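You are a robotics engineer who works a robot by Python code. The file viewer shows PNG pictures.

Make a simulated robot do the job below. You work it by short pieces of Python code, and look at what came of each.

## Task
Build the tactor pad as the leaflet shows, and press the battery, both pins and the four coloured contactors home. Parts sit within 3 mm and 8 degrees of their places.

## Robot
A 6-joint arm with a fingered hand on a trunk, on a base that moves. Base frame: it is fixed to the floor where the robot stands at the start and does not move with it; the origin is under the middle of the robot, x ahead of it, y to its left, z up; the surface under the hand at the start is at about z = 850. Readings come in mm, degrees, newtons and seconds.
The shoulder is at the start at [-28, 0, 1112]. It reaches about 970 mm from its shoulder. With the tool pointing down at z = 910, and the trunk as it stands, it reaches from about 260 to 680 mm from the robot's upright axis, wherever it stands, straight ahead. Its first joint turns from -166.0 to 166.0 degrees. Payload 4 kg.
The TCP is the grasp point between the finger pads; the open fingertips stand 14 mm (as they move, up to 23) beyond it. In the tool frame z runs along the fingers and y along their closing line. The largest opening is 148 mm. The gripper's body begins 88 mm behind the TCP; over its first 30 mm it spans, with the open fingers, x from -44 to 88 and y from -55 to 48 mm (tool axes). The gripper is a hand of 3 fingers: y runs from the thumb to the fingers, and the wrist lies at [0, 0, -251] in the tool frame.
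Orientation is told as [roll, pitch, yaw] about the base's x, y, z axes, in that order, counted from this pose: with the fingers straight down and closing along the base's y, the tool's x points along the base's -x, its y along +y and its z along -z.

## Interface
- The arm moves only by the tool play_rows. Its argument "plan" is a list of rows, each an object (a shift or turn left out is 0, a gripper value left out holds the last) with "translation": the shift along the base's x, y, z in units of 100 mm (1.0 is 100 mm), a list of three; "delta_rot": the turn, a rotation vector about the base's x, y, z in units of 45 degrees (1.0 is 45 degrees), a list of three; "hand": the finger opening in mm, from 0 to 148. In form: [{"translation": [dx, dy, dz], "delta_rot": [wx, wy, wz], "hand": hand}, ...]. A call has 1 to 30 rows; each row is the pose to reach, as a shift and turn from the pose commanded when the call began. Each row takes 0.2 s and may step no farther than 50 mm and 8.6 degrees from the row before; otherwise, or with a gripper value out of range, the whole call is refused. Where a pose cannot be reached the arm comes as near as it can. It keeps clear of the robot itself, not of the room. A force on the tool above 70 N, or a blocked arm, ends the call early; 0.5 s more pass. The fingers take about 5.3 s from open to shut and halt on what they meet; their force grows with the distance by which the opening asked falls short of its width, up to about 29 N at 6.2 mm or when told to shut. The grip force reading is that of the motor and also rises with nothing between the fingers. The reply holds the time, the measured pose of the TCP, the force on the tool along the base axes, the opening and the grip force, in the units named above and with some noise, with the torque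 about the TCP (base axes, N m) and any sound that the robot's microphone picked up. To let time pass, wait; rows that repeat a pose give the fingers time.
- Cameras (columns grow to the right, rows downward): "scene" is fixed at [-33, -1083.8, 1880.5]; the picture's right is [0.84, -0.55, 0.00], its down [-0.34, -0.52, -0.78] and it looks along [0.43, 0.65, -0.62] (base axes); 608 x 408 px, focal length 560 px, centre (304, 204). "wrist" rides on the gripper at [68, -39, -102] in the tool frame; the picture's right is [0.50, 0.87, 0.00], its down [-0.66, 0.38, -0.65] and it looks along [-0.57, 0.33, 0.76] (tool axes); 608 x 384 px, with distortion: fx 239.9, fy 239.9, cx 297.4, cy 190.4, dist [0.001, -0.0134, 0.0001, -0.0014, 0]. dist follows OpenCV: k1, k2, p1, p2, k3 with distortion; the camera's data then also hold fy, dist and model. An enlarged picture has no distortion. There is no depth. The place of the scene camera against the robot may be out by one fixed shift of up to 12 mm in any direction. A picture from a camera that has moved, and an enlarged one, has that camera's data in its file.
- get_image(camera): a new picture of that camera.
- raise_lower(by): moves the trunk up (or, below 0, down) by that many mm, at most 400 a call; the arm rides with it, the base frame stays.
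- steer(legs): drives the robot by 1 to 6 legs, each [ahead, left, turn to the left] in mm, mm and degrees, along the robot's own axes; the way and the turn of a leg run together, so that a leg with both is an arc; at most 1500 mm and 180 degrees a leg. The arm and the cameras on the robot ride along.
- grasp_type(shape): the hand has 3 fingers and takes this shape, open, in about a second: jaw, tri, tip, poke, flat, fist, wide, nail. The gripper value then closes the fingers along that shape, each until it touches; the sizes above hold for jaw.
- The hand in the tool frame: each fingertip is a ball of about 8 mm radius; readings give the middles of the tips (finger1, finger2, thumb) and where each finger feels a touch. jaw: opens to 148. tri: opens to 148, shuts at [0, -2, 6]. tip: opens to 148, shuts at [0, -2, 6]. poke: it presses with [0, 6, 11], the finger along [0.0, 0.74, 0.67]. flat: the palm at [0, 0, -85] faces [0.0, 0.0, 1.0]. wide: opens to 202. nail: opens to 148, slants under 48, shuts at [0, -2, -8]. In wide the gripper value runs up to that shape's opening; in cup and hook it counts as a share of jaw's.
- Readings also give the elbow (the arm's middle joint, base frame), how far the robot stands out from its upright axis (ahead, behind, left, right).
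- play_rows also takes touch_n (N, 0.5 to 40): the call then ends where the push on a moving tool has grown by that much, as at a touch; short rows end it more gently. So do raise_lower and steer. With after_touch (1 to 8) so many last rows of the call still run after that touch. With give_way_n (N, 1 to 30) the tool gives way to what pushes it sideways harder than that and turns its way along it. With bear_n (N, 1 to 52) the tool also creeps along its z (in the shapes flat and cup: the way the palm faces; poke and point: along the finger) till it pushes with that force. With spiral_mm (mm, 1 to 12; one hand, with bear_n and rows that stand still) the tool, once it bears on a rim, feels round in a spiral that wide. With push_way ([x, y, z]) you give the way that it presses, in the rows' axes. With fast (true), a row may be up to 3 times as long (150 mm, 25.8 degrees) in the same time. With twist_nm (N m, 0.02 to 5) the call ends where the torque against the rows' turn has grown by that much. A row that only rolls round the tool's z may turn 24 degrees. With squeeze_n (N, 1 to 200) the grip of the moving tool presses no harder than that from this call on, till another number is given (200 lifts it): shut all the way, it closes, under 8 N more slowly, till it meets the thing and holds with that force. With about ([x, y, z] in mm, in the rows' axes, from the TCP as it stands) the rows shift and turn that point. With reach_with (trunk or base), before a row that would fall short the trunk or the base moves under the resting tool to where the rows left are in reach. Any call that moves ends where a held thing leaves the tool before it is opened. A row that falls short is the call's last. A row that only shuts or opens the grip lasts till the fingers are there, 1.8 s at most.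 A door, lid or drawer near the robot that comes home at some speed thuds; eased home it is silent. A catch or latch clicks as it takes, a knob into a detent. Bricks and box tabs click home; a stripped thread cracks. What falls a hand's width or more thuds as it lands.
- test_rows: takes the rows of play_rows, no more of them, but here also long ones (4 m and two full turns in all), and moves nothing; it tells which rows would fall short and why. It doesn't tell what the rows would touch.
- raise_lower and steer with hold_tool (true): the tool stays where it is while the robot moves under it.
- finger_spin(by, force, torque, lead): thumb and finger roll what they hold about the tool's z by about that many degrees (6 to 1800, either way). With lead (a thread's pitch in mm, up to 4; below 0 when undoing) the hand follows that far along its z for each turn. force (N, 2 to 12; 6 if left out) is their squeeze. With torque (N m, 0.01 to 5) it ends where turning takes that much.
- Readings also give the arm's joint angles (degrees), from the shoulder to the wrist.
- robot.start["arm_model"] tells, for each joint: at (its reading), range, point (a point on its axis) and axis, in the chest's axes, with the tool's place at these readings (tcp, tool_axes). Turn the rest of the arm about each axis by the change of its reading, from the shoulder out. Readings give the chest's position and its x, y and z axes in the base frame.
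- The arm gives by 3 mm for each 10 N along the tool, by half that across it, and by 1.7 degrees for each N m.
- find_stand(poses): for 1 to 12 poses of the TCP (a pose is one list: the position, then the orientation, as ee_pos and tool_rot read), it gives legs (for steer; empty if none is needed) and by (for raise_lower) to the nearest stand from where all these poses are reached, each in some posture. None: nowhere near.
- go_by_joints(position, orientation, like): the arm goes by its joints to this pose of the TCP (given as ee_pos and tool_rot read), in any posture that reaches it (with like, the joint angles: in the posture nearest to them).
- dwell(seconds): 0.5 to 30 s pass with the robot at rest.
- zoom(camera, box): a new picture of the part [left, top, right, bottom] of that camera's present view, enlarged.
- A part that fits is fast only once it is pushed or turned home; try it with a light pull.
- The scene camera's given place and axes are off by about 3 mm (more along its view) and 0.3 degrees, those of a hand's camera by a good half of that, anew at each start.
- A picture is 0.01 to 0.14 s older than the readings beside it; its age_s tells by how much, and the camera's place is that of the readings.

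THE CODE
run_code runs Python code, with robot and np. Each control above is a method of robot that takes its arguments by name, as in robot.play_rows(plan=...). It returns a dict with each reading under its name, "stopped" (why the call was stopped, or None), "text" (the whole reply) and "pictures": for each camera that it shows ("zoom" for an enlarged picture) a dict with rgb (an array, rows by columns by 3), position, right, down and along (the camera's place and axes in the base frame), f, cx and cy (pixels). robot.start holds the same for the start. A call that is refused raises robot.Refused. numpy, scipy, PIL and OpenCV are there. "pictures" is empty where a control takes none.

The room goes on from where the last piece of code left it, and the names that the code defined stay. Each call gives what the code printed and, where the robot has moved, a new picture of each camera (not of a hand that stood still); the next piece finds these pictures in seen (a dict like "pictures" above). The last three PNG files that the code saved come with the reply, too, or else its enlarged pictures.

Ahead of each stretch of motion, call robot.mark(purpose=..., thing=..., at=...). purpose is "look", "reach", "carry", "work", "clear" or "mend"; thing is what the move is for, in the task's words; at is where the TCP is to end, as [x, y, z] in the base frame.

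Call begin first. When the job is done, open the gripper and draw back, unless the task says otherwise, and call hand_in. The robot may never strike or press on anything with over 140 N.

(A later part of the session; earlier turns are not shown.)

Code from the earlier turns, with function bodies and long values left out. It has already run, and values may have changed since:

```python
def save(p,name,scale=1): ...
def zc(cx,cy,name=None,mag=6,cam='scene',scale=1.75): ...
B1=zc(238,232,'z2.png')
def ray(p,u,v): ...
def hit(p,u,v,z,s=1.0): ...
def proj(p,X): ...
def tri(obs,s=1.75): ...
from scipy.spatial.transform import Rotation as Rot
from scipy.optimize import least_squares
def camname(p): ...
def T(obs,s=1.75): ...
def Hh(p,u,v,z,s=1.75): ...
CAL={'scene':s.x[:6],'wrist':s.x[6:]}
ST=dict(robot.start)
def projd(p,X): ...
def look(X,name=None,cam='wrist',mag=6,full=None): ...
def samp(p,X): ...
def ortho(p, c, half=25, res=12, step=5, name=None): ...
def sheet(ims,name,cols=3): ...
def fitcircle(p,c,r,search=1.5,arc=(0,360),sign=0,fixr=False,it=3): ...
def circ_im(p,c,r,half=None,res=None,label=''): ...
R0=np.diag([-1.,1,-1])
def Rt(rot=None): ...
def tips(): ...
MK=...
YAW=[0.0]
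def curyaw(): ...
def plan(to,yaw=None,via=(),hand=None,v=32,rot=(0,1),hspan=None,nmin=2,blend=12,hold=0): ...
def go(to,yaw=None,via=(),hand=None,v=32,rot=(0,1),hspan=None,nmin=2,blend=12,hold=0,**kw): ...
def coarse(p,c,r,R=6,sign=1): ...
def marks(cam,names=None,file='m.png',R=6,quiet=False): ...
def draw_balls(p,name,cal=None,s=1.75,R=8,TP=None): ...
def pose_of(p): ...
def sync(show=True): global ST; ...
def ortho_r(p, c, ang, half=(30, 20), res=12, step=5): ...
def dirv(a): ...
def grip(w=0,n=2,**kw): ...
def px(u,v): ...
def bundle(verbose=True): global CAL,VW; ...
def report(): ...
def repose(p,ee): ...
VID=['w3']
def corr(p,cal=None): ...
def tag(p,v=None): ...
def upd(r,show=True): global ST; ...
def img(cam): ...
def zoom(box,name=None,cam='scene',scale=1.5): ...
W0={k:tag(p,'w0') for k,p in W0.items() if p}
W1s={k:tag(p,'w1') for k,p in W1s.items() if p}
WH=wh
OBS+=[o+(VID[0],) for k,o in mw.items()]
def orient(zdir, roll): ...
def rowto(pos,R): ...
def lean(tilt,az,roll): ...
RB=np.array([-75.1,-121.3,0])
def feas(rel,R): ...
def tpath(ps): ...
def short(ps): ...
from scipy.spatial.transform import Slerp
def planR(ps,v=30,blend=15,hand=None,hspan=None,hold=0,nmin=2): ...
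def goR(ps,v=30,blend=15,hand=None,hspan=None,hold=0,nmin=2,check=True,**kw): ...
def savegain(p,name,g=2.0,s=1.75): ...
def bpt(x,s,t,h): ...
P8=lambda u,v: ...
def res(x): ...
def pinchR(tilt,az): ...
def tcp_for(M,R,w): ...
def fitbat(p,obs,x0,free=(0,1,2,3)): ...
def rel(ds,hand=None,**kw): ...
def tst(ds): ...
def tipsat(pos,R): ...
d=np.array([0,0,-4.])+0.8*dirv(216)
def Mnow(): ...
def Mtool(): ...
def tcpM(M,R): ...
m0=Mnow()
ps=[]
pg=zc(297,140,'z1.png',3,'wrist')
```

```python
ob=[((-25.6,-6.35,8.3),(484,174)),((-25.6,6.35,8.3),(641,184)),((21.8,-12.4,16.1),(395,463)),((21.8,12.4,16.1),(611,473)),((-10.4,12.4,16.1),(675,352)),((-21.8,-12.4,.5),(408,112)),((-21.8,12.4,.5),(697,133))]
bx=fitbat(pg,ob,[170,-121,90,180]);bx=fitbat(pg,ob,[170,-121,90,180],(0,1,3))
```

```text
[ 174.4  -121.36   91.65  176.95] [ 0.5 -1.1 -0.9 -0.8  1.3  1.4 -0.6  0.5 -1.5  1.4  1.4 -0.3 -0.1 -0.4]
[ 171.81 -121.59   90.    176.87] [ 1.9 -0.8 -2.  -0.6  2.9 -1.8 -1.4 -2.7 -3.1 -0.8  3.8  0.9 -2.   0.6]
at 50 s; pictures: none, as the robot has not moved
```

```python
print(tst([[0,0,0]]))
for dz in (-2,-3,-3.5,-4,-4.5,-5): print(dz,tst([[0,0,dz],[0,12,dz]])[:50],'|',tst([[8,0,dz],[8,12,dz]])[:50])
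```

```text
every row is in reach
fingertips at the last pose, as now bent (base frame): [[173.0, -141.0, 105.0], [145.0, -123.0, 125.0], [171.0, -101.0, 105.0]]
-2 would fall short: row 2 (row 2: the arm would meet | would fall short: row 1, 2 (row 1: the arm would m
-3 would fall short: row 2 (row 2: the arm would meet | would fall short: row 1, 2 (row 1: the arm would m
-3.5 would fall short: row 2 (row 2: the arm would meet | would fall short: row 1, 2 (row 1: the arm would m
-4 would fall short: row 1, 2 (row 1: the arm would m | would fall short: row 1, 2 (row 1: the arm would m
-4.5 would fall short: row 1, 2 (row 1: the arm would m | would fall short: row 1, 2 (row 1: the arm would m
-5 would fall short: row 1, 2 (row 1: the arm would m | would fall short: row 1, 2 (row 1: the arm would m
at 50 s; pictures: scene, wrist
```

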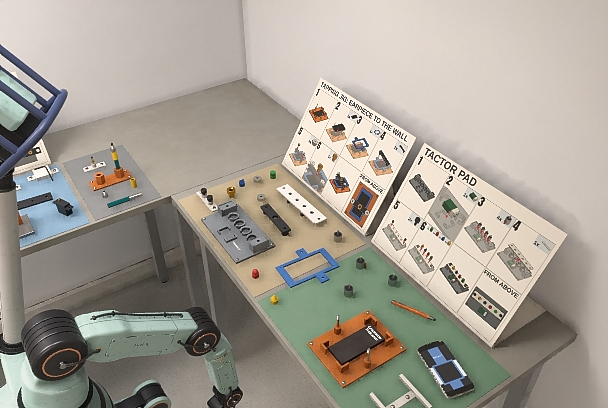

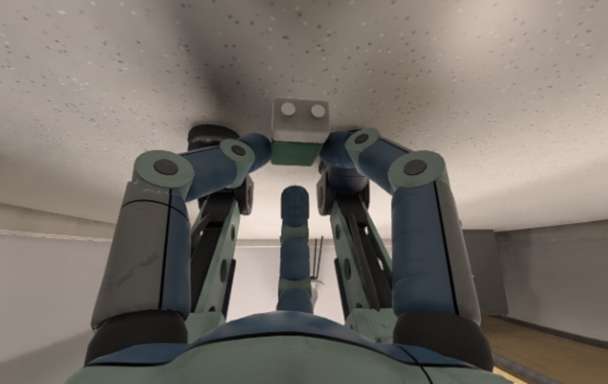

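```python
rel([[3,0,0],[7,0,0],[11,0,0],[11,0,0],[11,0,0],[11,0,1],[11,0,1]],hand=[30,30,30,30,30,37,37]);print(tips())
pg=zc(297,140,'z1.png',3,'wrist')
print(tst([[0,0,0]]))
for dx,dz in [(14,-3),(14,-5),(16,-4),(16,-6),(18,-6),(18,-8),(20,-10)]: print(dx,dz,tst([[dx,0,0.3],[dx,0,dz],[dx,8,dz]])[:50])
```

```text
time: 52.0 | ee_pos: [177.4, -121.4, 118.3] | tool_rot: [19.3, -29.8, 148.8] | force: [-0.6, -0.1, 0.2] | ft_torque: [0.0, 0.03, 0.03] | grip_width: 36.9 | finger_force: 0.1 | fingertips: [[22.5, 14.4, 5.8], [-21.6, 12.1, 6.3], [0.0, -28.1, 5.9]]
[[ 185.76 -144.6   106.5 ]
 [ 153.55 -122.74  127.35]
 [ 183.81  -96.56  105.41]]
every row is in reach
fingertips at the last pose, as now bent (base frame): [[186.0, -144.0, 105.0], [153.0, -123.0, 127.0], [183.0, -97.0, 105.0]]
14 -3 every row is in reach
fingertips at the last pose,
14 -5 would fall short: row 3 (row 3: the arm would meet
16 -4 every row is in reach
fingertips at the last pose,
16 -6 would fall short: row 3 (row 3: the arm would meet
18 -6 every row is in reach
fingertips at the last pose,
18 -8 would fall short: row 3 (row 3: the arm would meet
20 -10 every row is in reach
fingertips at the last pose,
at 52 s; pictures: scene, wrist, z1.png
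```

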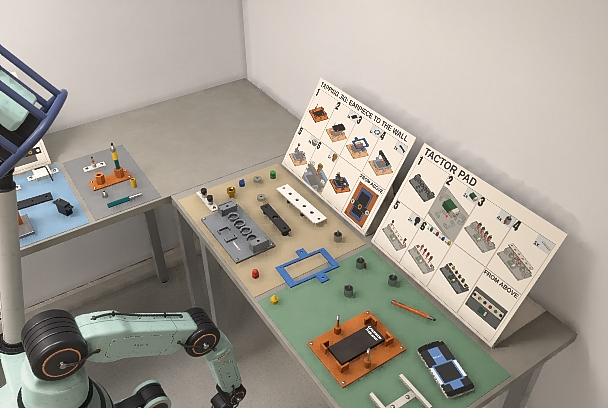

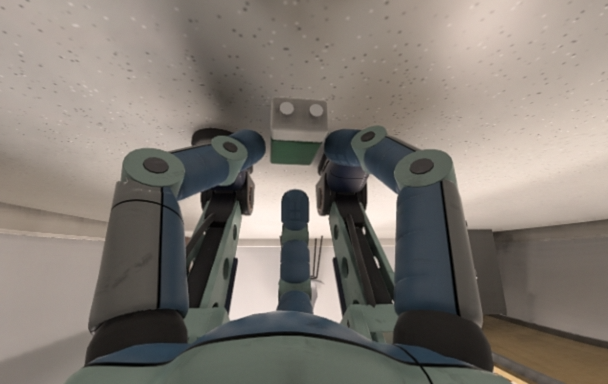

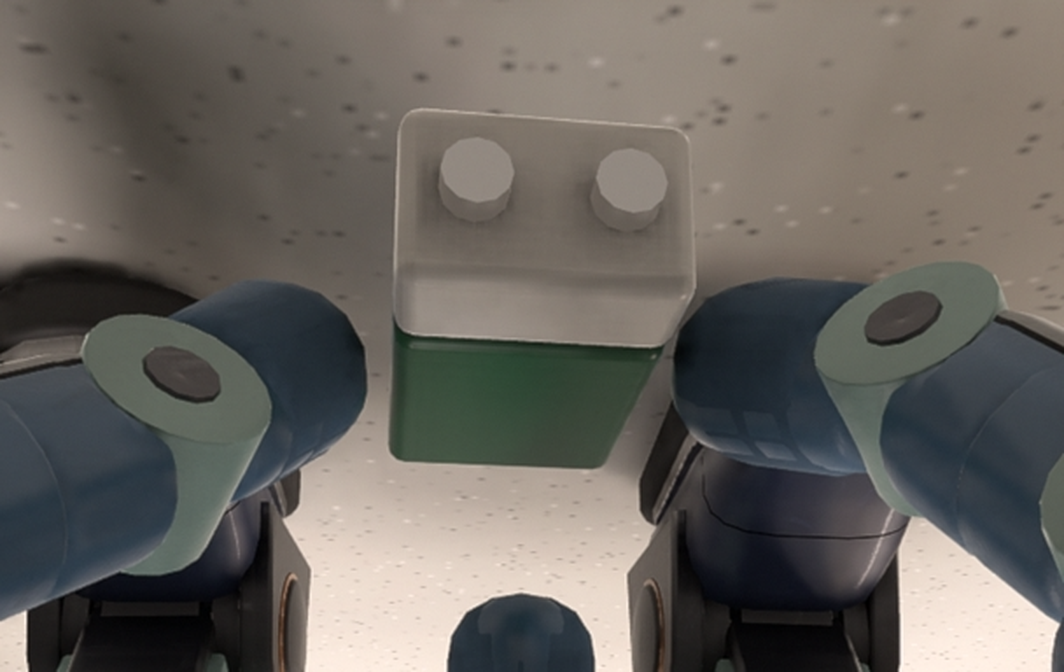

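```python
m0=Mnow();R=pinchR(35,179)
rows=[rowto(tcpM(m0+d,R),R) for d in ([8,-.5,0.3],[16,-.8,0],[17.5,-1,-3],[17.5,-1,-5.8],[17.5,-1,-5.8])]
print(robot.test_rows(plan=rows)['text'])
upd(robot.play_rows(plan=rows));print(tips())
pg=zc(297,150,'z1.png',3,'wrist')
```

```text
every row is in reach
fingertips at the last pose, as now bent (base frame): [[201.0, -145.0, 99.0], [170.0, -122.0, 121.0], [202.0, -98.0, 99.0]]
time: 53.0 | ee_pos: [193.7, -122.6, 111.8] | tool_rot: [19.5, -29.8, 143.8] | force: [-0.1, -1.3, -0.4] | ft_torque: [-0.01, 0.06, 0.03] | grip_width: 37.3 | finger_force: 0.1 | fingertips: [[23.0, 13.8, 5.6], [-23.2, 13.4, 6.2], [0.0, -28.1, 5.9]]
[[ 200.75 -146.2    99.79]
 [ 168.22 -122.17  122.14]
 [ 202.19  -98.43   98.83]]
at 53 s; pictures: scene, wrist, z1.png
```

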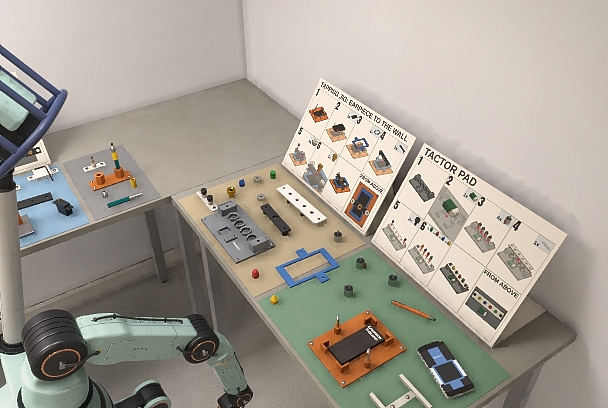

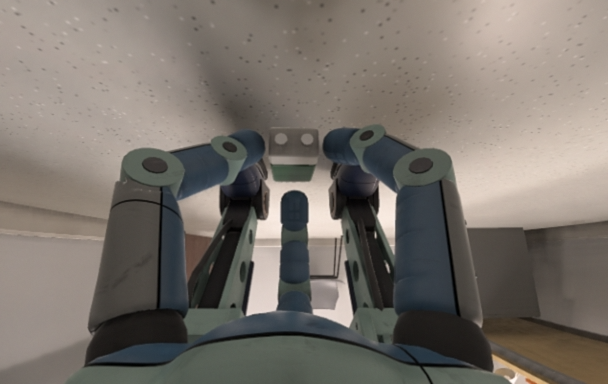

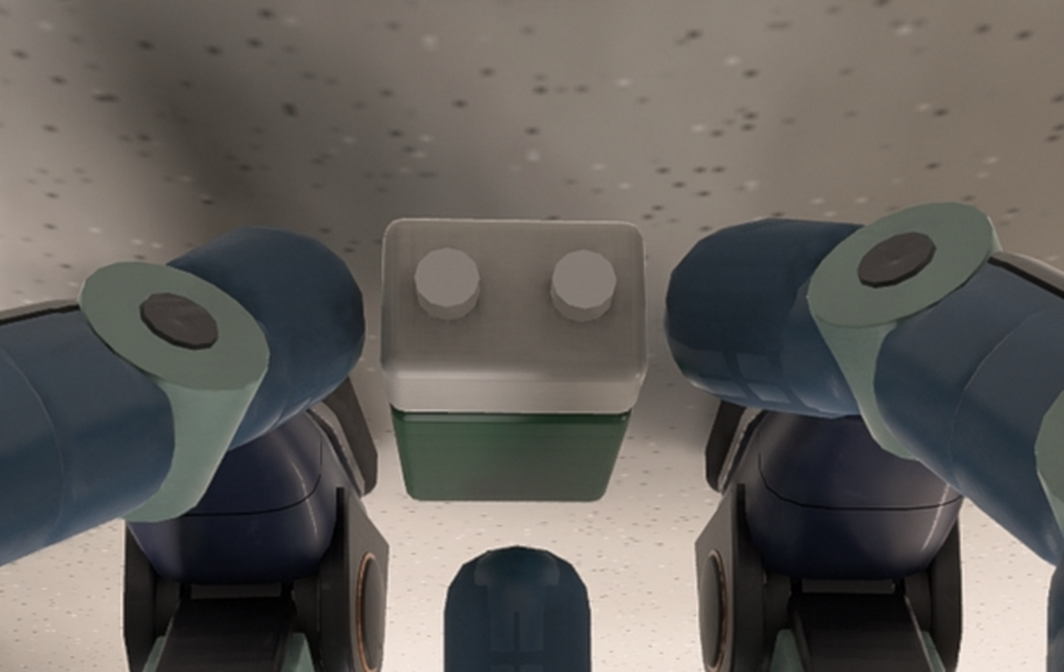

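```python
grip(25,3,squeeze_n=5);pa=zc(297,150,'z1.png',3,'wrist')
rel([[0,0,2],[0,0,5]]+[[0,0,5]]*5);pg=zc(297,150,'z2.png',3,'wrist')
```

```text
time: 54.2 | ee_pos: [194.1, -122.5, 111.8] | tool_rot: [19.4, -29.7, 144.1] | force: [1.0, -0.7, 0.2] | mean force: [0.15, -0.12, -0.11] | ft_torque: [0.01, 0.03, -0.02] | grip_width: 28.6 | finger_force: 4.9 | fingertips: [[17.0, 12.3, 5.8], [-13.4, 6.8, 2.8], [0.1, -23.5, 5.2]] | touch: [[14.3, 7.0, 6.2], -, [1.6, -16.7, 5.2]]
time: 55.7 | ee_pos: [194.0, -122.9, 117.1] | tool_rot: [19.4, -29.7, 144.1] | force: [0.5, 0.3, 0.2] | mean force: [-0.32, -0.03, -0.23] | ft_torque: [0.0, -0.01, 0.01] | grip_width: 28.5 | finger_force: 4.8 | fingertips: [[18.8, 11.3, 5.2], [-13.4, 6.8, 2.8], [0.2, -21.7, 6.3]] | touch: [[15.8, 6.3, 5.6], -, [2.9, -16.7, 6.5]]
at 56 s; pictures: scene, wrist, z1.png, z2.png
```

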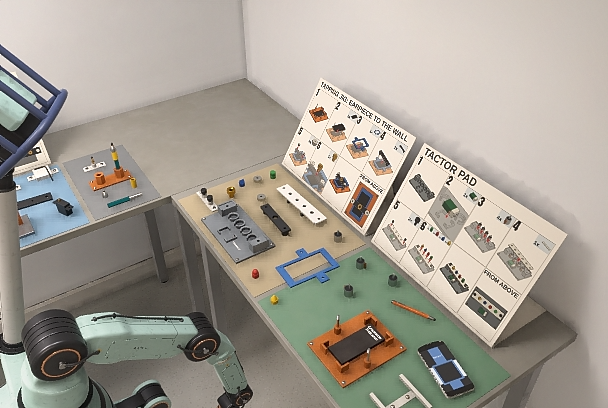

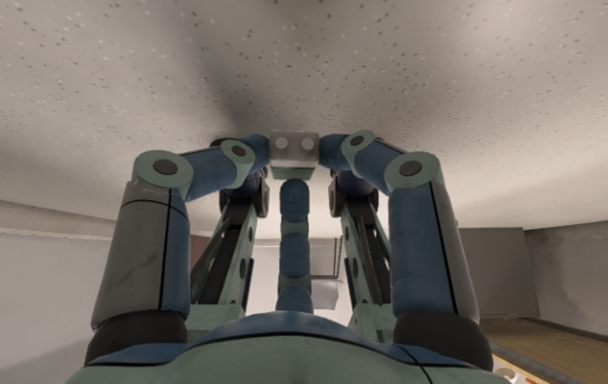

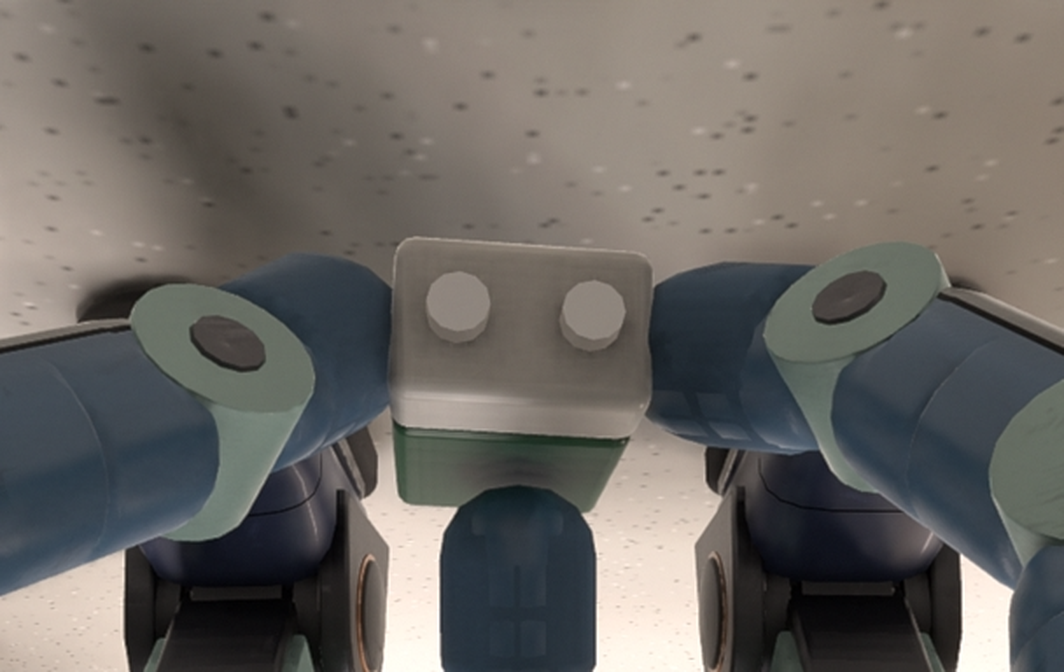

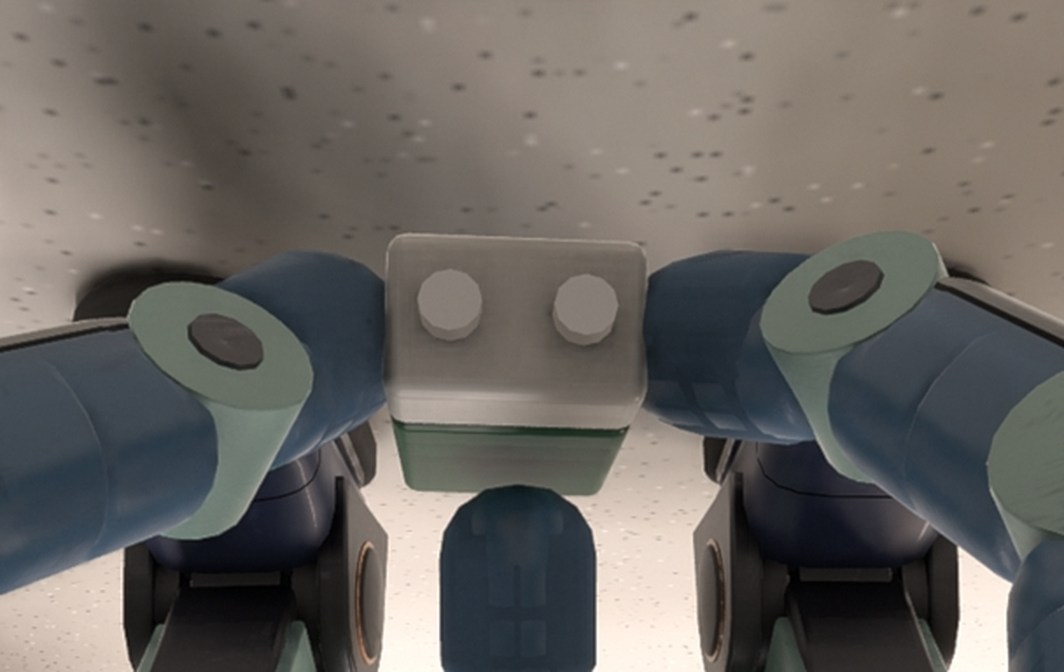

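```python
robot.mark(purpose='mend',thing='battery',at=(RB+[340,-280,130]).tolist())
r=goR([(RB+[330,-10,130],pinchR(27,183)),(RB+[365,-140,125],lean(12,180,-175)),(RB+[340,-280,130],lean(0,180,-150))],v=22,blend=25);print(r['joint angles'],r['stands out'])
pg=zc(297,150,'z1.png',3,'wrist')
```

```text
time: 60.1 | ee_pos: [265.6, -400.7, 129.5] | tool_rot: [-0.3, -0.1, -150.1] | force: [0.6, -0.6, -0.3] | ft_torque: [-0.01, -0.01, -0.02] | grip_width: 28.5 | finger_force: 5.6 | fingertips: [[19.5, 11.4, 5.9], [-13.4, 6.8, 2.8], [0.2, -21.7, 6.3]] | touch: [[15.6, 5.6, 6.3], -, [2.9, -16.7, 5.6]]
[31.7, 93.7, 0.0, 65.5, 39.8, 11.5, -10.1] [397.0, 307.0, 358.0, 335.0]
at 60 s; pictures: scene, wrist, z1.png
```

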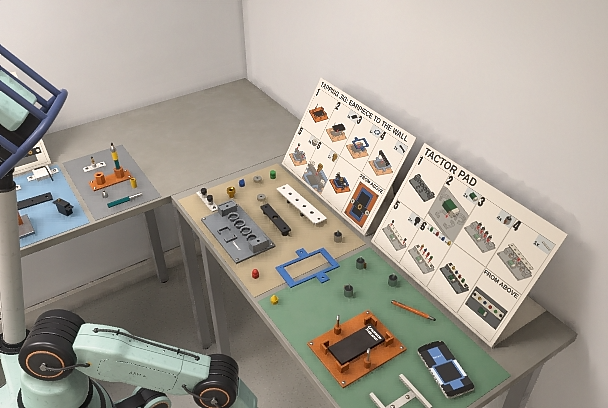

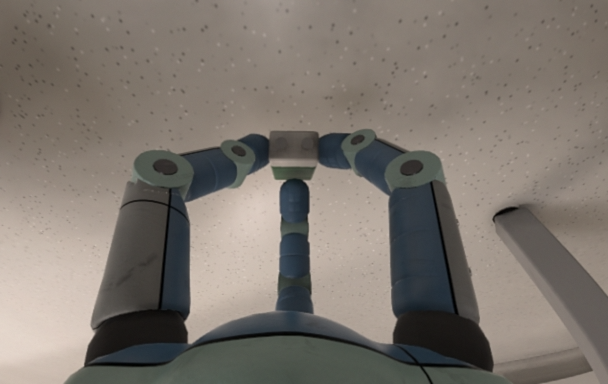

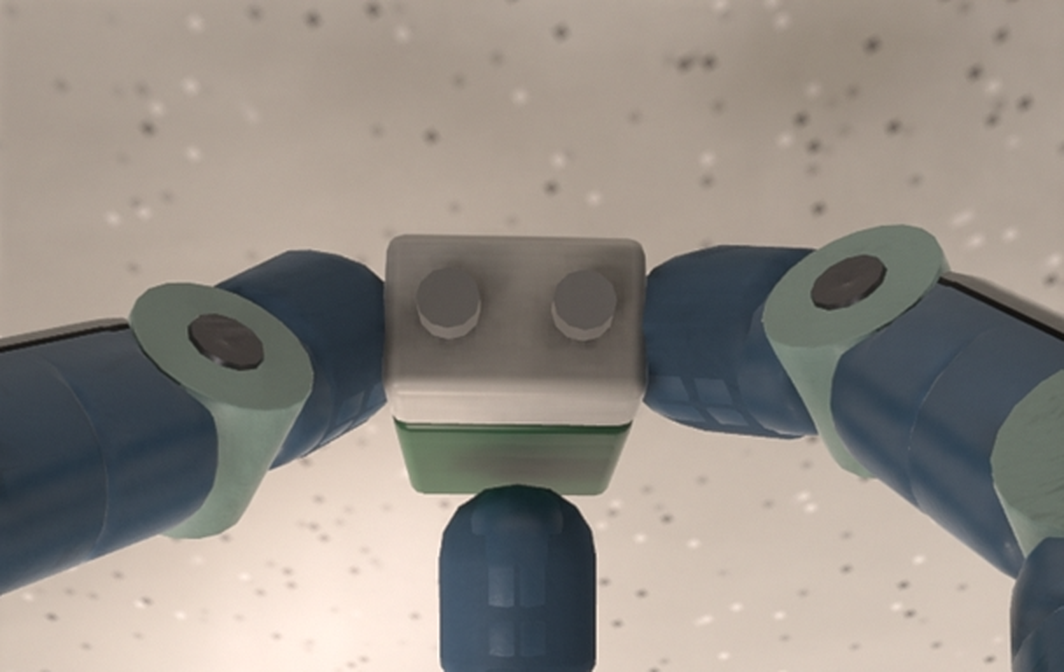

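```python
robot.mark(purpose='mend',thing='battery',at=[245,-300,950])
r=upd(robot.raise_lower(by=263));print(r['stands out'],r['chest position'])
assert not r['stopped'] and r['grip_width']>25
tgt=np.array([245,-300,950]);via=[RB+[300,-330,650],RB+[300,-290,880]]
rows,_=plan(tgt,-20,via=via,blend=50,v=34)
t=robot.test_rows(plan=rows)['text'];print(len(rows),t)
if 'every row' in t:
    YAW[0]=-150;r=go(tgt,-20,via=via,blend=50,v=34);print(r['joint angles'])
pg=zc(297,150,'z1.png',3,'wrist')
```

```text
time: 63.9 | ee_pos: [265.2, -400.3, 392.2] | tool_rot: [0.0, 0.1, -149.9] | force: [-0.2, 0.3, -0.8] | ft_torque: [0.02, 0.01, 0.01] | grip_width: 28.5 | finger_force: 5.1 | fingertips: [[19.5, 11.4, 5.9], [-13.4, 6.8, 2.8], [0.2, -21.7, 6.3]] | touch: [[15.3, 6.1, 5.5], -, [3.4, -17.3, 5.5]]
[397.0, 287.0, 358.0, 334.0] [-126.3, -122.2, 1114.4]
25 every row is in reach
fingertips at the last pose, as now bent (base frame): [[231.0, -283.0, 944.0], [260.0, -298.0, 947.0], [238.0, -320.0, 944.0]]
time: 69.4 | ee_pos: [247.2, -298.8, 948.4] | tool_rot: [-0.1, 0.1, -20.1] | force: [0.4, -0.3, -0.3] | ft_torque: [0.0, 0.0, 0.0] | grip_width: 28.3 | finger_force: 4.6 | fingertips: [[19.5, 11.4, 5.9], [-13.4, 6.8, 2.8], [0.2, -21.7, 6.3]] | touch: [[15.9, 5.6, 5.7], -, [3.1, -17.3, 5.9]]
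[28.2, 10.3, 0.0, 125.6, 6.3, 36.9, -103.1]
at 69 s; pictures: scene, wrist, z1.png
```

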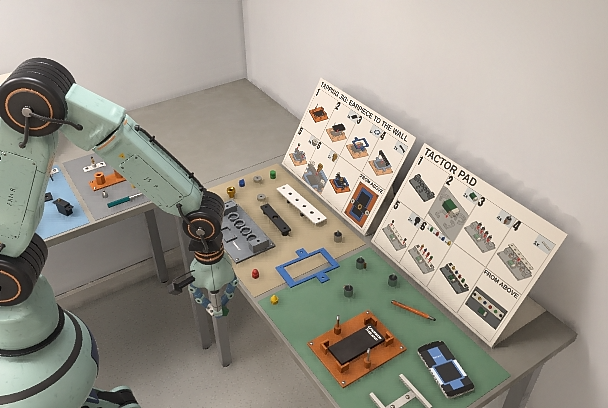

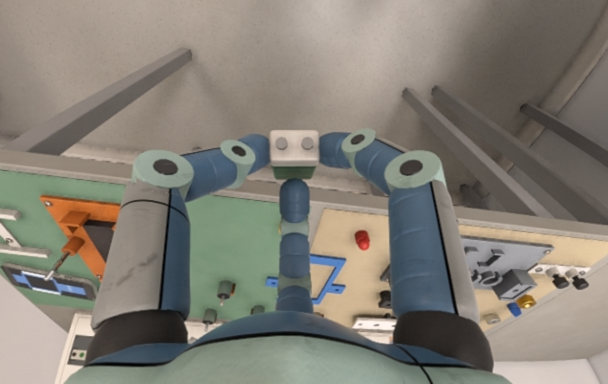

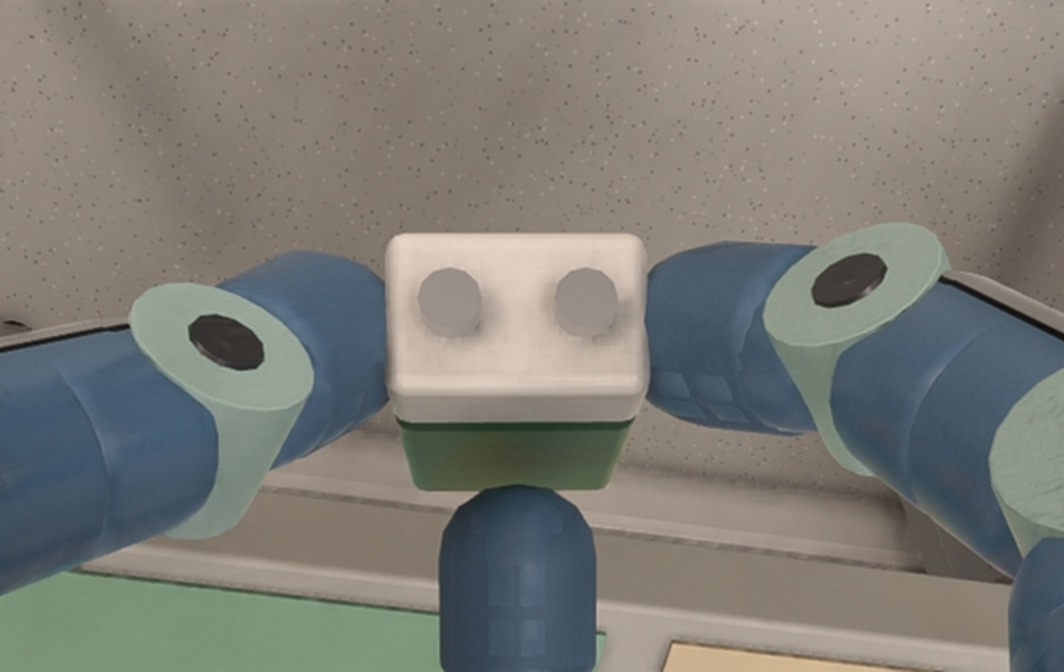

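```python
robot.mark(purpose='carry',thing='battery',at=[408.5,-24,886])
r=upd(robot.steer(legs=[[170,0,0]]));print(r['robot x, y, heading'],r['chest position'])
pg=zc(297,155,'z1.png',4,'wrist');sg=look(np.array(ST['ee_pos'])+[5,0,-15],'z2.png','scene')
MN=[k for k in MK if k[0]!='t']
mw=marks('wrist',MN,file=None,R=10)
```

```text
time: 71.2 | ee_pos: [414.5, -299.6, 949.4] | tool_rot: [-0.2, 0.1, -20.0] | force: [-0.5, 0.1, -1.2] | ft_torque: [-0.03, -0.01, 0.02] | grip_width: 28.1 | finger_force: 5.2 | fingertips: [[19.5, 11.4, 5.9], [-13.4, 6.8, 2.8], [0.2, -21.7, 6.3]] | touch: [[15.2, 5.3, 6.4], -, [2.9, -16.7, 5.9]]
[98.6, -123.3, -0.3] [42.5, -122.4, 1113.8]
nut1 [-1.96 -2.26  0.  ] 3.25 0.06 0.96
nut2 [-2.27 -2.67  0.  ] 3.24 0.07 0.95
ph0 [-2.02 -2.11  0.  ] 4.49 0.09 0.95
ph1 [-2.2  -2.12  0.  ] 5.87 0.09 0.96
blackh [-1.88 -2.44  0.  ] 3.49 0.09 0.86
holeR [-1.24 -2.01  0.  ] 4.32 0.06 0.95
blueh2 [-1.29 -1.56  0.  ] 3.65 0.06 0.92
s1 [-1.46 -1.25  0.  ] 9.56 0.06 0.77
s2 [-1.08 -1.09  0.  ] 9.54 0.04 0.85
s3 [-0.85 -1.13  0.  ] 9.52 0.04 0.83
s4 [-0.94 -0.8   0.  ] 9.59 0.05 0.82
at 71 s; pictures: scene, wrist, z1.png, z2.png
```

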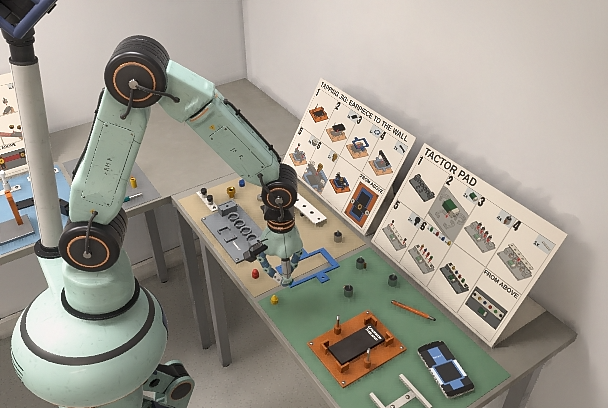

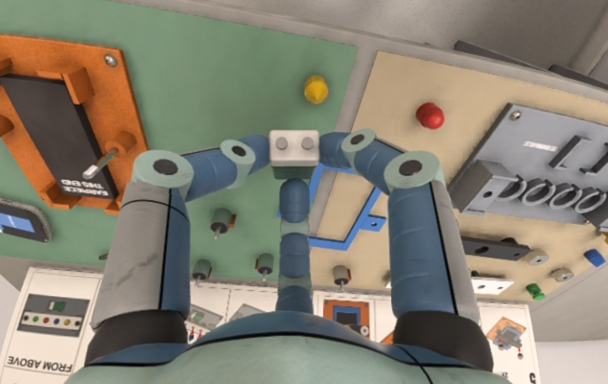

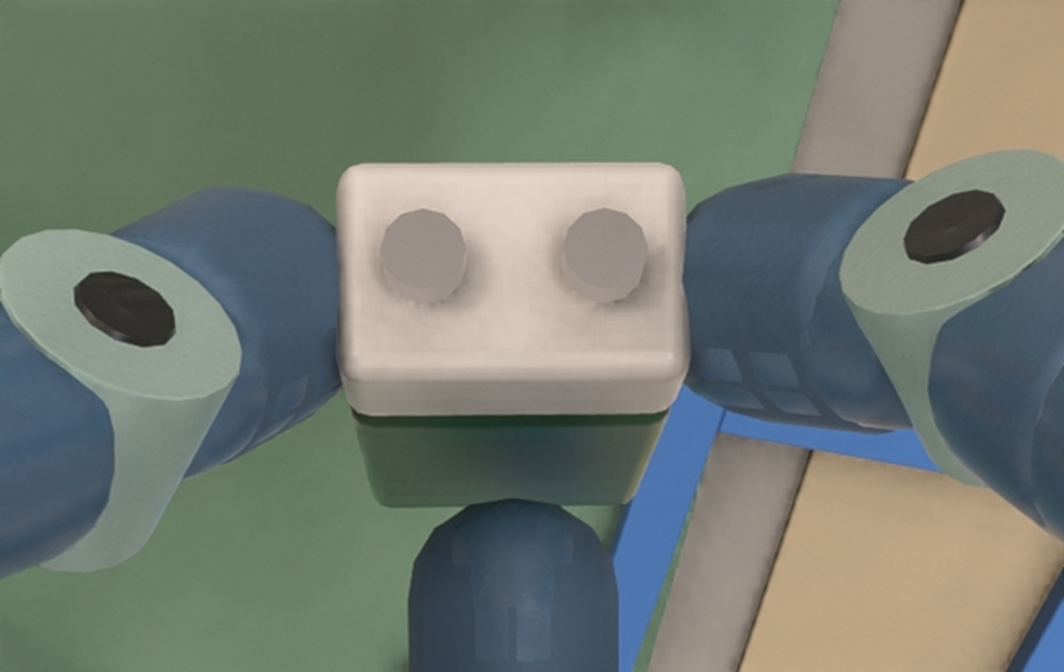

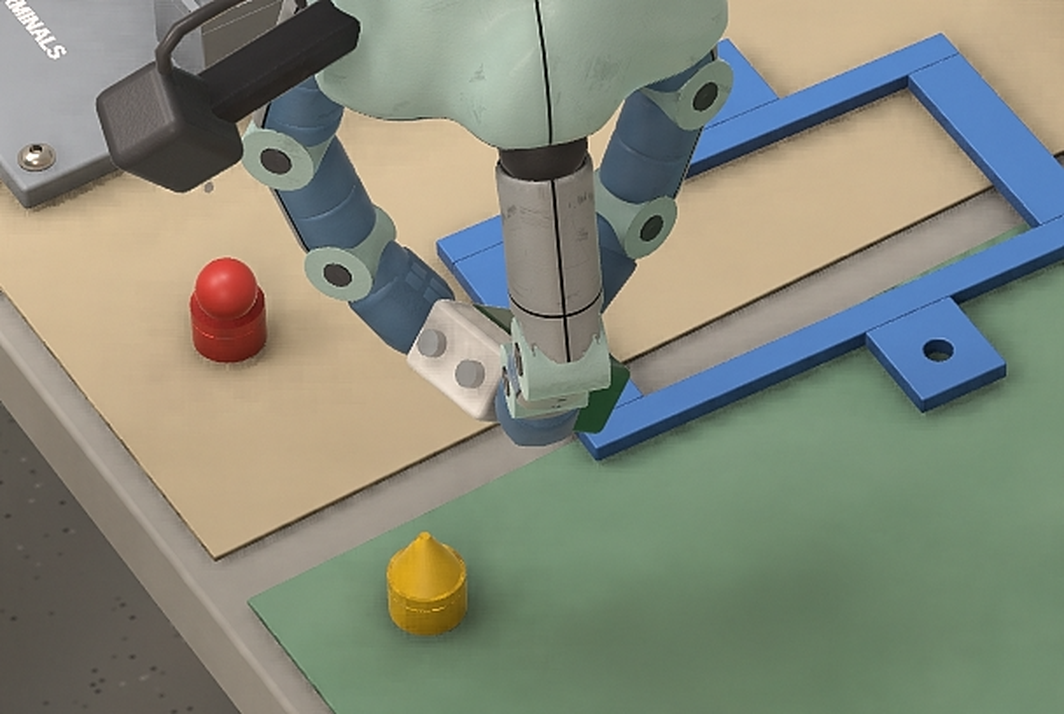

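```python
OBS+=[o+(VID[0],) for k,o in mw.items()];bundle()
print(T([(pg,604,251),(sg,430,346)]),T([(pg,423,251),(sg,468,374)]))
def Rb(x): return Rot.from_euler('xyz',[x[5],x[4],x[3]],degrees=True).as_matrix()
def fit6(obs,x0,scale=None):
    def res(y):
        k=y[6] if scale is None else scale
        return np.concatenate([proj(corr(p),y[:3]+Rb(y)@(np.array(m)*k))-px(*uv) for p,m,uv in obs]+[[y[6]-1]])
    s=least_squares(res,list(x0)+[1.]);print(s.x,'scale %.3f'%s.x[6],np.round(s.fun,1));return s.x
ob=[(pg,(-25.6,6.35,8.3),(604,251)),(pg,(-25.6,-6.35,8.3),(423,251)),(sg,(-25.6,6.35,8.3),(430,346)),(sg,(-25.6,-6.35,8.3),(468,374)),
(pg,(21,-12.3,16.1),(379,502)),(pg,(21,12.3,16.1),(630,500)),(pg,(-20.8,-12.3,.5),(345,170)),(pg,(-20.8,12.3,.5),(680,170)),(sg,(21.6,-12,.6),(597,431)),(sg,(21.8,-12,16),(630,371))]
xb=fit6(ob,[420,-299,925,10,39,0]);BSC=xb[6]
def wpose(p):
    # the tool's pose in the map, from a localised wrist picture
    q=corr(p);q0=corr(repose(p,([0,0,0],[0,0,0])),CAL)
    Rq=np.stack([q['right'],q['down'],q['along']],1);R_0=np.stack([q0['right'],q0['down'],q0['along']],1)
    R=Rq@R_0.T;return q['position']-R@q0['position'],R
t,R=wpose(pg);print(t-ST['ee_pos']);BT=(R.T@(xb[:3]-t),R.T@Rb(xb));print(BT[0],Rot.from_matrix(BT[1]).as_euler('xyz',degrees=True))
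sheet([ortho_r(P,[408.5,-15,868],0.5,(20,32),9) for P in (W0['hold'],W1s['hold'],B1,WH)],'z2.png',4)
```

```text
cal [-4.49  1.33 -6.2  -0.11 -0.14  0.    2.24  1.55 -2.75 -0.01 -0.11  0.28] sd [1.41 1.09 1.68 0.03 0.06 0.05 0.34 0.74 0.91 0.03 0.05 0.06] rms 0.63
outliers []
blackh [551.15  18.8  873.69] [0.52 0.54 1.21]
blackh2 [547.6  -89.13 873.7 ] [0.46 0.47 1.21]
blueh [ 538.56 -286.54  856.65] [0.45 0.43 1.22]
blueh2 [ 543.52 -178.66  856.65] [0.44 0.43 1.22]
holeL [456.01  73.63 882.14] [0.49 0.55 1.2 ]
holeR [ 457.18 -102.34  882.05] [0.39 0.41 1.2 ]
nut1 [568.48  78.18 865.89] [0.58 0.6  1.22]
nut2 [604.54 165.01 865.87] [0.68 0.7  1.22]
ph0 [645.12  74.76 866.87] [0.64 0.64 1.22]
ph1 [646.54  40.81 866.85] [0.62 0.61 1.22]
ph2 [648.02   4.82 866.87] [0.61 0.59 1.22]
ph3 [649.52 -31.15 866.89] [0.59 0.56 1.22]
ph4 [651.01 -67.11 866.86] [0.57 0.55 1.22]
ph5 [ 652.43 -101.09  866.88] [0.57 0.54 1.22]
s1 [ 654.14 -189.87  873.99] [0.55 0.52 1.22]
s2 [ 642.52 -303.81  873.98] [0.55 0.52 1.22]
s3 [ 560.48 -363.14  873.94] [0.49 0.48 1.21]
s4 [ 673.64 -395.18  874.01] [0.62 0.59 1.22]
t1 [ 434.91 -373.49  861.85] [0.42 0.42 1.22]
t2 [ 442.54 -383.8   862.07] [0.43 0.43 1.22]
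(array([ 395.58, -294.96,  947.14]), [0.27, 0.27]) (array([ 397.36, -307.86,  948.38]), [0.04, 0.04])
[ 410.29 -299.94  925.99    7.43   39.67   -2.05    1.01] scale 1.010 [-0.1 -1.2  0.3 -1.3 -1.  -2.4 -1.3 -0.8 -0.1 -0.5  1.3  0.1  0.1  1.
 -1.5  1.5  1.2  0.8  0.8  0.9  0. ]
[0.38 0.77 0.19]
[ -3.88  -2.54 -23.62] [-1.91 39.48 27.58]
at 71 s; pictures: z2.png
```

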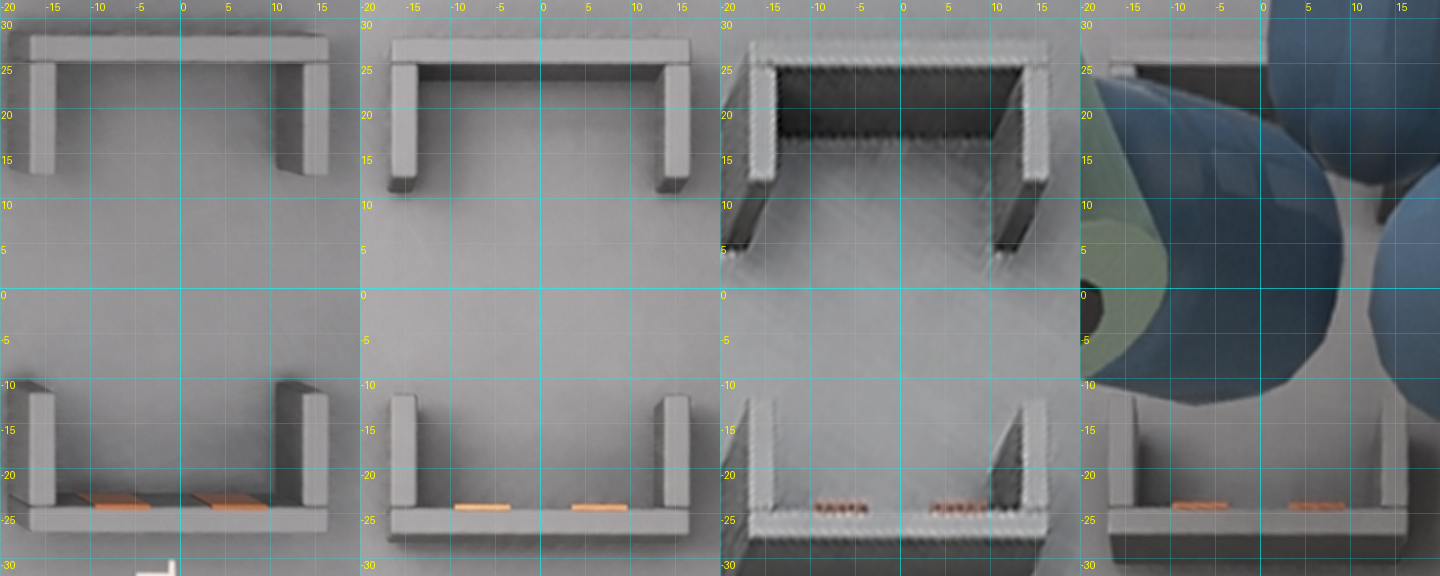

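```python
def hand_for(x,BT):
    R=Rb(x)@BT[1].T;return np.array(x[:3])-R@BT[0],Rot.from_matrix(R)
t1,R1=hand_for([408.4,-14.4,877,90.45,6,0],BT);print(t1,R1.as_euler('xyz',degrees=True))
Rc=Rot.from_euler('xyz',ST['tool_rot'],degrees=True);Rm=Slerp([0,1],Rot.concatenate([Rc,R1]))(.97)
r=goR([(t1+[0,-8,42],Rm),(t1,R1)],v=22,blend=10,hold=1);print(r['joint angles'])
pg=zc(297,140,'z1.png',3.2,'wrist');sg=look([408.5,-15,880],'z2.png','scene')
mw=marks('wrist',MN,file=None,R=10)
```

```text
[408.72 -23.58 899.25] [ 18.85 -28.25  57.32]
Traceback (most recent call last):
  File "code69", line 6, in <module>
    r=goR([(t1+[0,-8,42],Rm),(t1,R1)],v=22,blend=10,hold=1);print(r['joint angles'])
  File "code44", line 22, in goR
    assert 'every row' in t,t
           ^^^^^^^^^^^^^^^^
AssertionError: would fall short: row 11, 12, 13, 14, 15, 16, 17, 18, 19 (row 11: joint 6 at its end (1 is at the shoulder); short by 21.0 mm and 7.0 degrees; another posture of the arm reaches the last pose; with reach_with the robot looks for a place from which the rows are in reach)
fingertips at the last pose, as now bent (base frame): [[390.0, -30.0, 888.0], [409.0, -9.0, 905.0], [428.0, -28.0, 888.0]]
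at 71 s; pictures: scene, wrist
```

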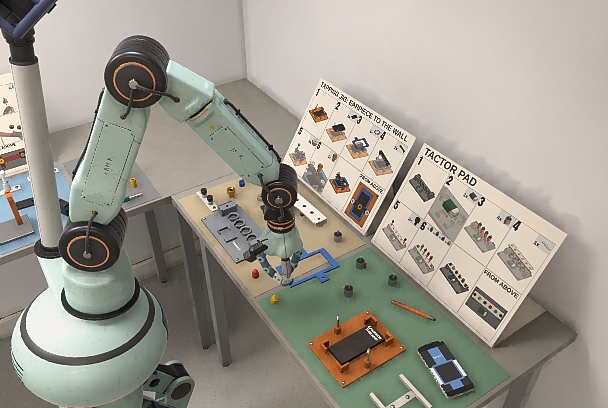

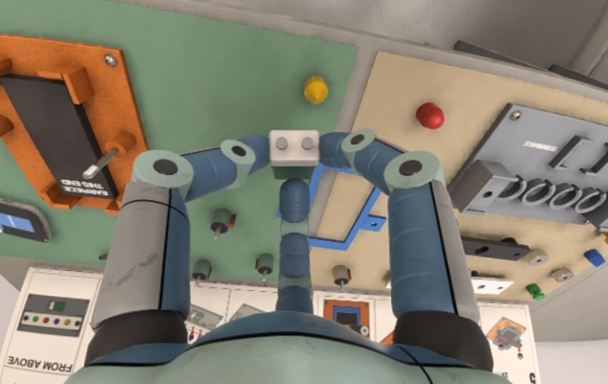

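```python
Z=lambda y:Rot.from_euler('z',y,degrees=True)
A=[([414,-200,958],Z(-120)),([412,-115,960],Z(-205))];Bp=[(t1+[0,-8,45],R1),(t1,R1)]
t=robot.test_rows(plan=[rowto(p,R) for p,R in A+Bp])['text'];print(t)
if 'every row' in t:
    goR(A,v=22,blend=10)
    r=goR(Bp,v=16,blend=8,hold=1);print(r['joint angles'])
    pg=zc(297,140,'z1.png',3.2,'wrist');sg=look([408.5,-15,880],'z2.png','scene')
    mw=marks('wrist',MN,file=None,R=10)
```

```text
would fall short: row 2, 3, 4 (row 2: joint 6 at its end (1 is at the shoulder); short by 21.0 mm and 74.0 degrees; another posture of the arm reaches the last pose; with reach_with the robot looks for a place from which the rows are in reach)
fingertips at the last pose, as now bent (base frame): [[390.0, -30.0, 888.0], [409.0, -9.0, 905.0], [428.0, -28.0, 888.0]]
at 71 s; pictures: scene, wrist
```

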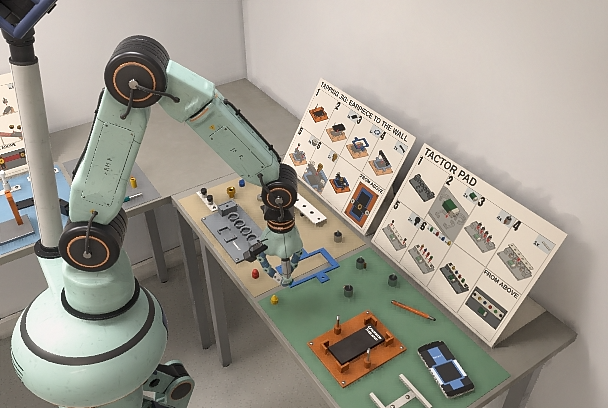

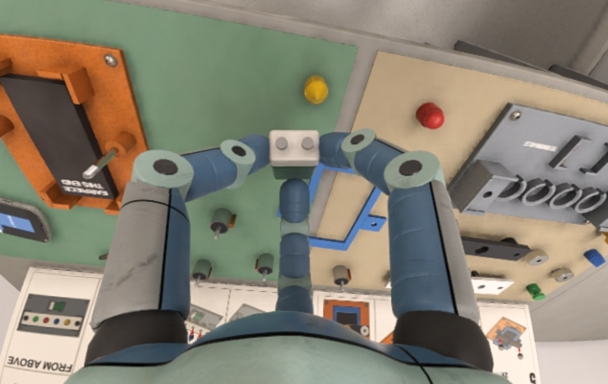

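```python
AM=robot.start['arm_model'];JI=[0,1,3,4,5,6]
def fk(q):
    R=np.eye(3);t=np.zeros(3)
    for i in JI:
        Ri=Rot.from_rotvec(np.radians(q[i]-AM['at'][i])*np.array(AM['axis'][i])).as_matrix();p=np.array(AM['point'][i])
        t=t+R@(p-Ri@p);R=R@Ri
    C=np.array(ST['chest axes']).T
    return np.array(ST['chest position'])+C@(R@AM['tcp']+t),C@R@np.array(AM['tool_axes']).T
def ik(pos,R,q0):
    q=np.array(q0,float)
    def res(x):
        q[JI]=x;p,M=fk(q);return np.r_[p-pos,5*Rot.from_matrix(M@(R.as_matrix()@R0).T).as_rotvec(degrees=True)]
    s=least_squares(res,q[JI]);q[JI]=s.x;return q.copy()
def jpath(ps,n=8,q=None,start=None):
    q=ST['joint angles'] if q is None else q
    p0,Ra=start or (np.array(ST['ee_pos']),Rot.from_euler('xyz',ST['tool_rot'],degrees=True))
    for p,R in ps:
        sl=Slerp([0,1],Rot.concatenate([Ra,R]));Q=[]
        for f in np.linspace(0,1,n+1)[1:]: q=ik(p0+f*(np.array(p)-p0),sl(f),q);Q.append(q)
        print(np.round(q),'j6 range',np.round([np.min(Q,0)[6],np.max(Q,0)[6]]));p0,Ra=np.array(p,float),R
print(fk(ST['joint angles'])[0],ST['ee_pos']);jpath(A+Bp)
```

```text
[ 415.34 -298.98  948.6 ] [414.5, -299.6, 949.4]
[ 13.   4.   0. 132.   3.  36.  14.] j6 range [-89.  14.]
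[ -1.   2.   0. 134.  -0.  36. 117.] j6 range [ 27. 117.]
[  8.  12.   0. 134.  51.  46. 157.] j6 range [123. 157.]
[  7.  19.   0. 135.  59.  41. 148.] j6 range [148. 156.]
at 71 s; pictures: none, as the robot has not moved
```

```python
go([412,-115,960],-205,v=22)
r=goR(Bp,v=16,blend=8,hold=1);print(r['joint angles']);YAW[0]=-300
pg=zc(297,140,'z1.png',3.2,'wrist');sg=look([408.5,-15,880],'z2.png','scene')
mw=marks('wrist',MN,file=None,R=10)
```

```text
time: 76.9 | ee_pos: [414.2, -113.3, 959.7] | tool_rot: [-0.2, 0.2, 155.2] | force: [0.6, 0.0, -1.0] | ft_torque: [-0.01, 0.01, 0.02] | grip_width: 28.1 | finger_force: 4.8 | fingertips: [[19.5, 11.4, 5.9], [-13.4, 6.8, 2.8], [0.2, -21.7, 6.3]] | touch: [[16.4, 6.0, 6.5], -, [2.8, -17.3, 6.4]]
time: 81.0 | ee_pos: [408.3, -24.8, 900.1] | tool_rot: [19.0, -28.2, 57.2] | force: [-0.9, -0.3, -0.9] | ft_torque: [0.01, -0.02, 0.05] | grip_width: 28.1 | finger_force: 4.8 | fingertips: [[19.5, 11.4, 5.9], [-13.4, 6.8, 2.8], [0.2, -21.7, 6.3]] | touch: [[15.3, 6.5, 5.4], -, [3.6, -17.2, 6.3]]
[6.8, 18.8, 0.0, 134.9, 58.1, 41.2, 148.5]
holeL [0.16 2.55 0.  ] 4.3 0.1 0.94
nut1 [0.98 2.08 0.  ] 3.32 0.05 0.95
ph0 [1.65 2.12 0.  ] 4.58 0.07 0.95
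ph1 [1.6  1.94 0.  ] 5.9 0.06 0.63
holeR [-0.07  0.85  0.  ] 4.27 0.03 0.62
at 81 s; pictures: scene, wrist, z1.png, z2.png
```

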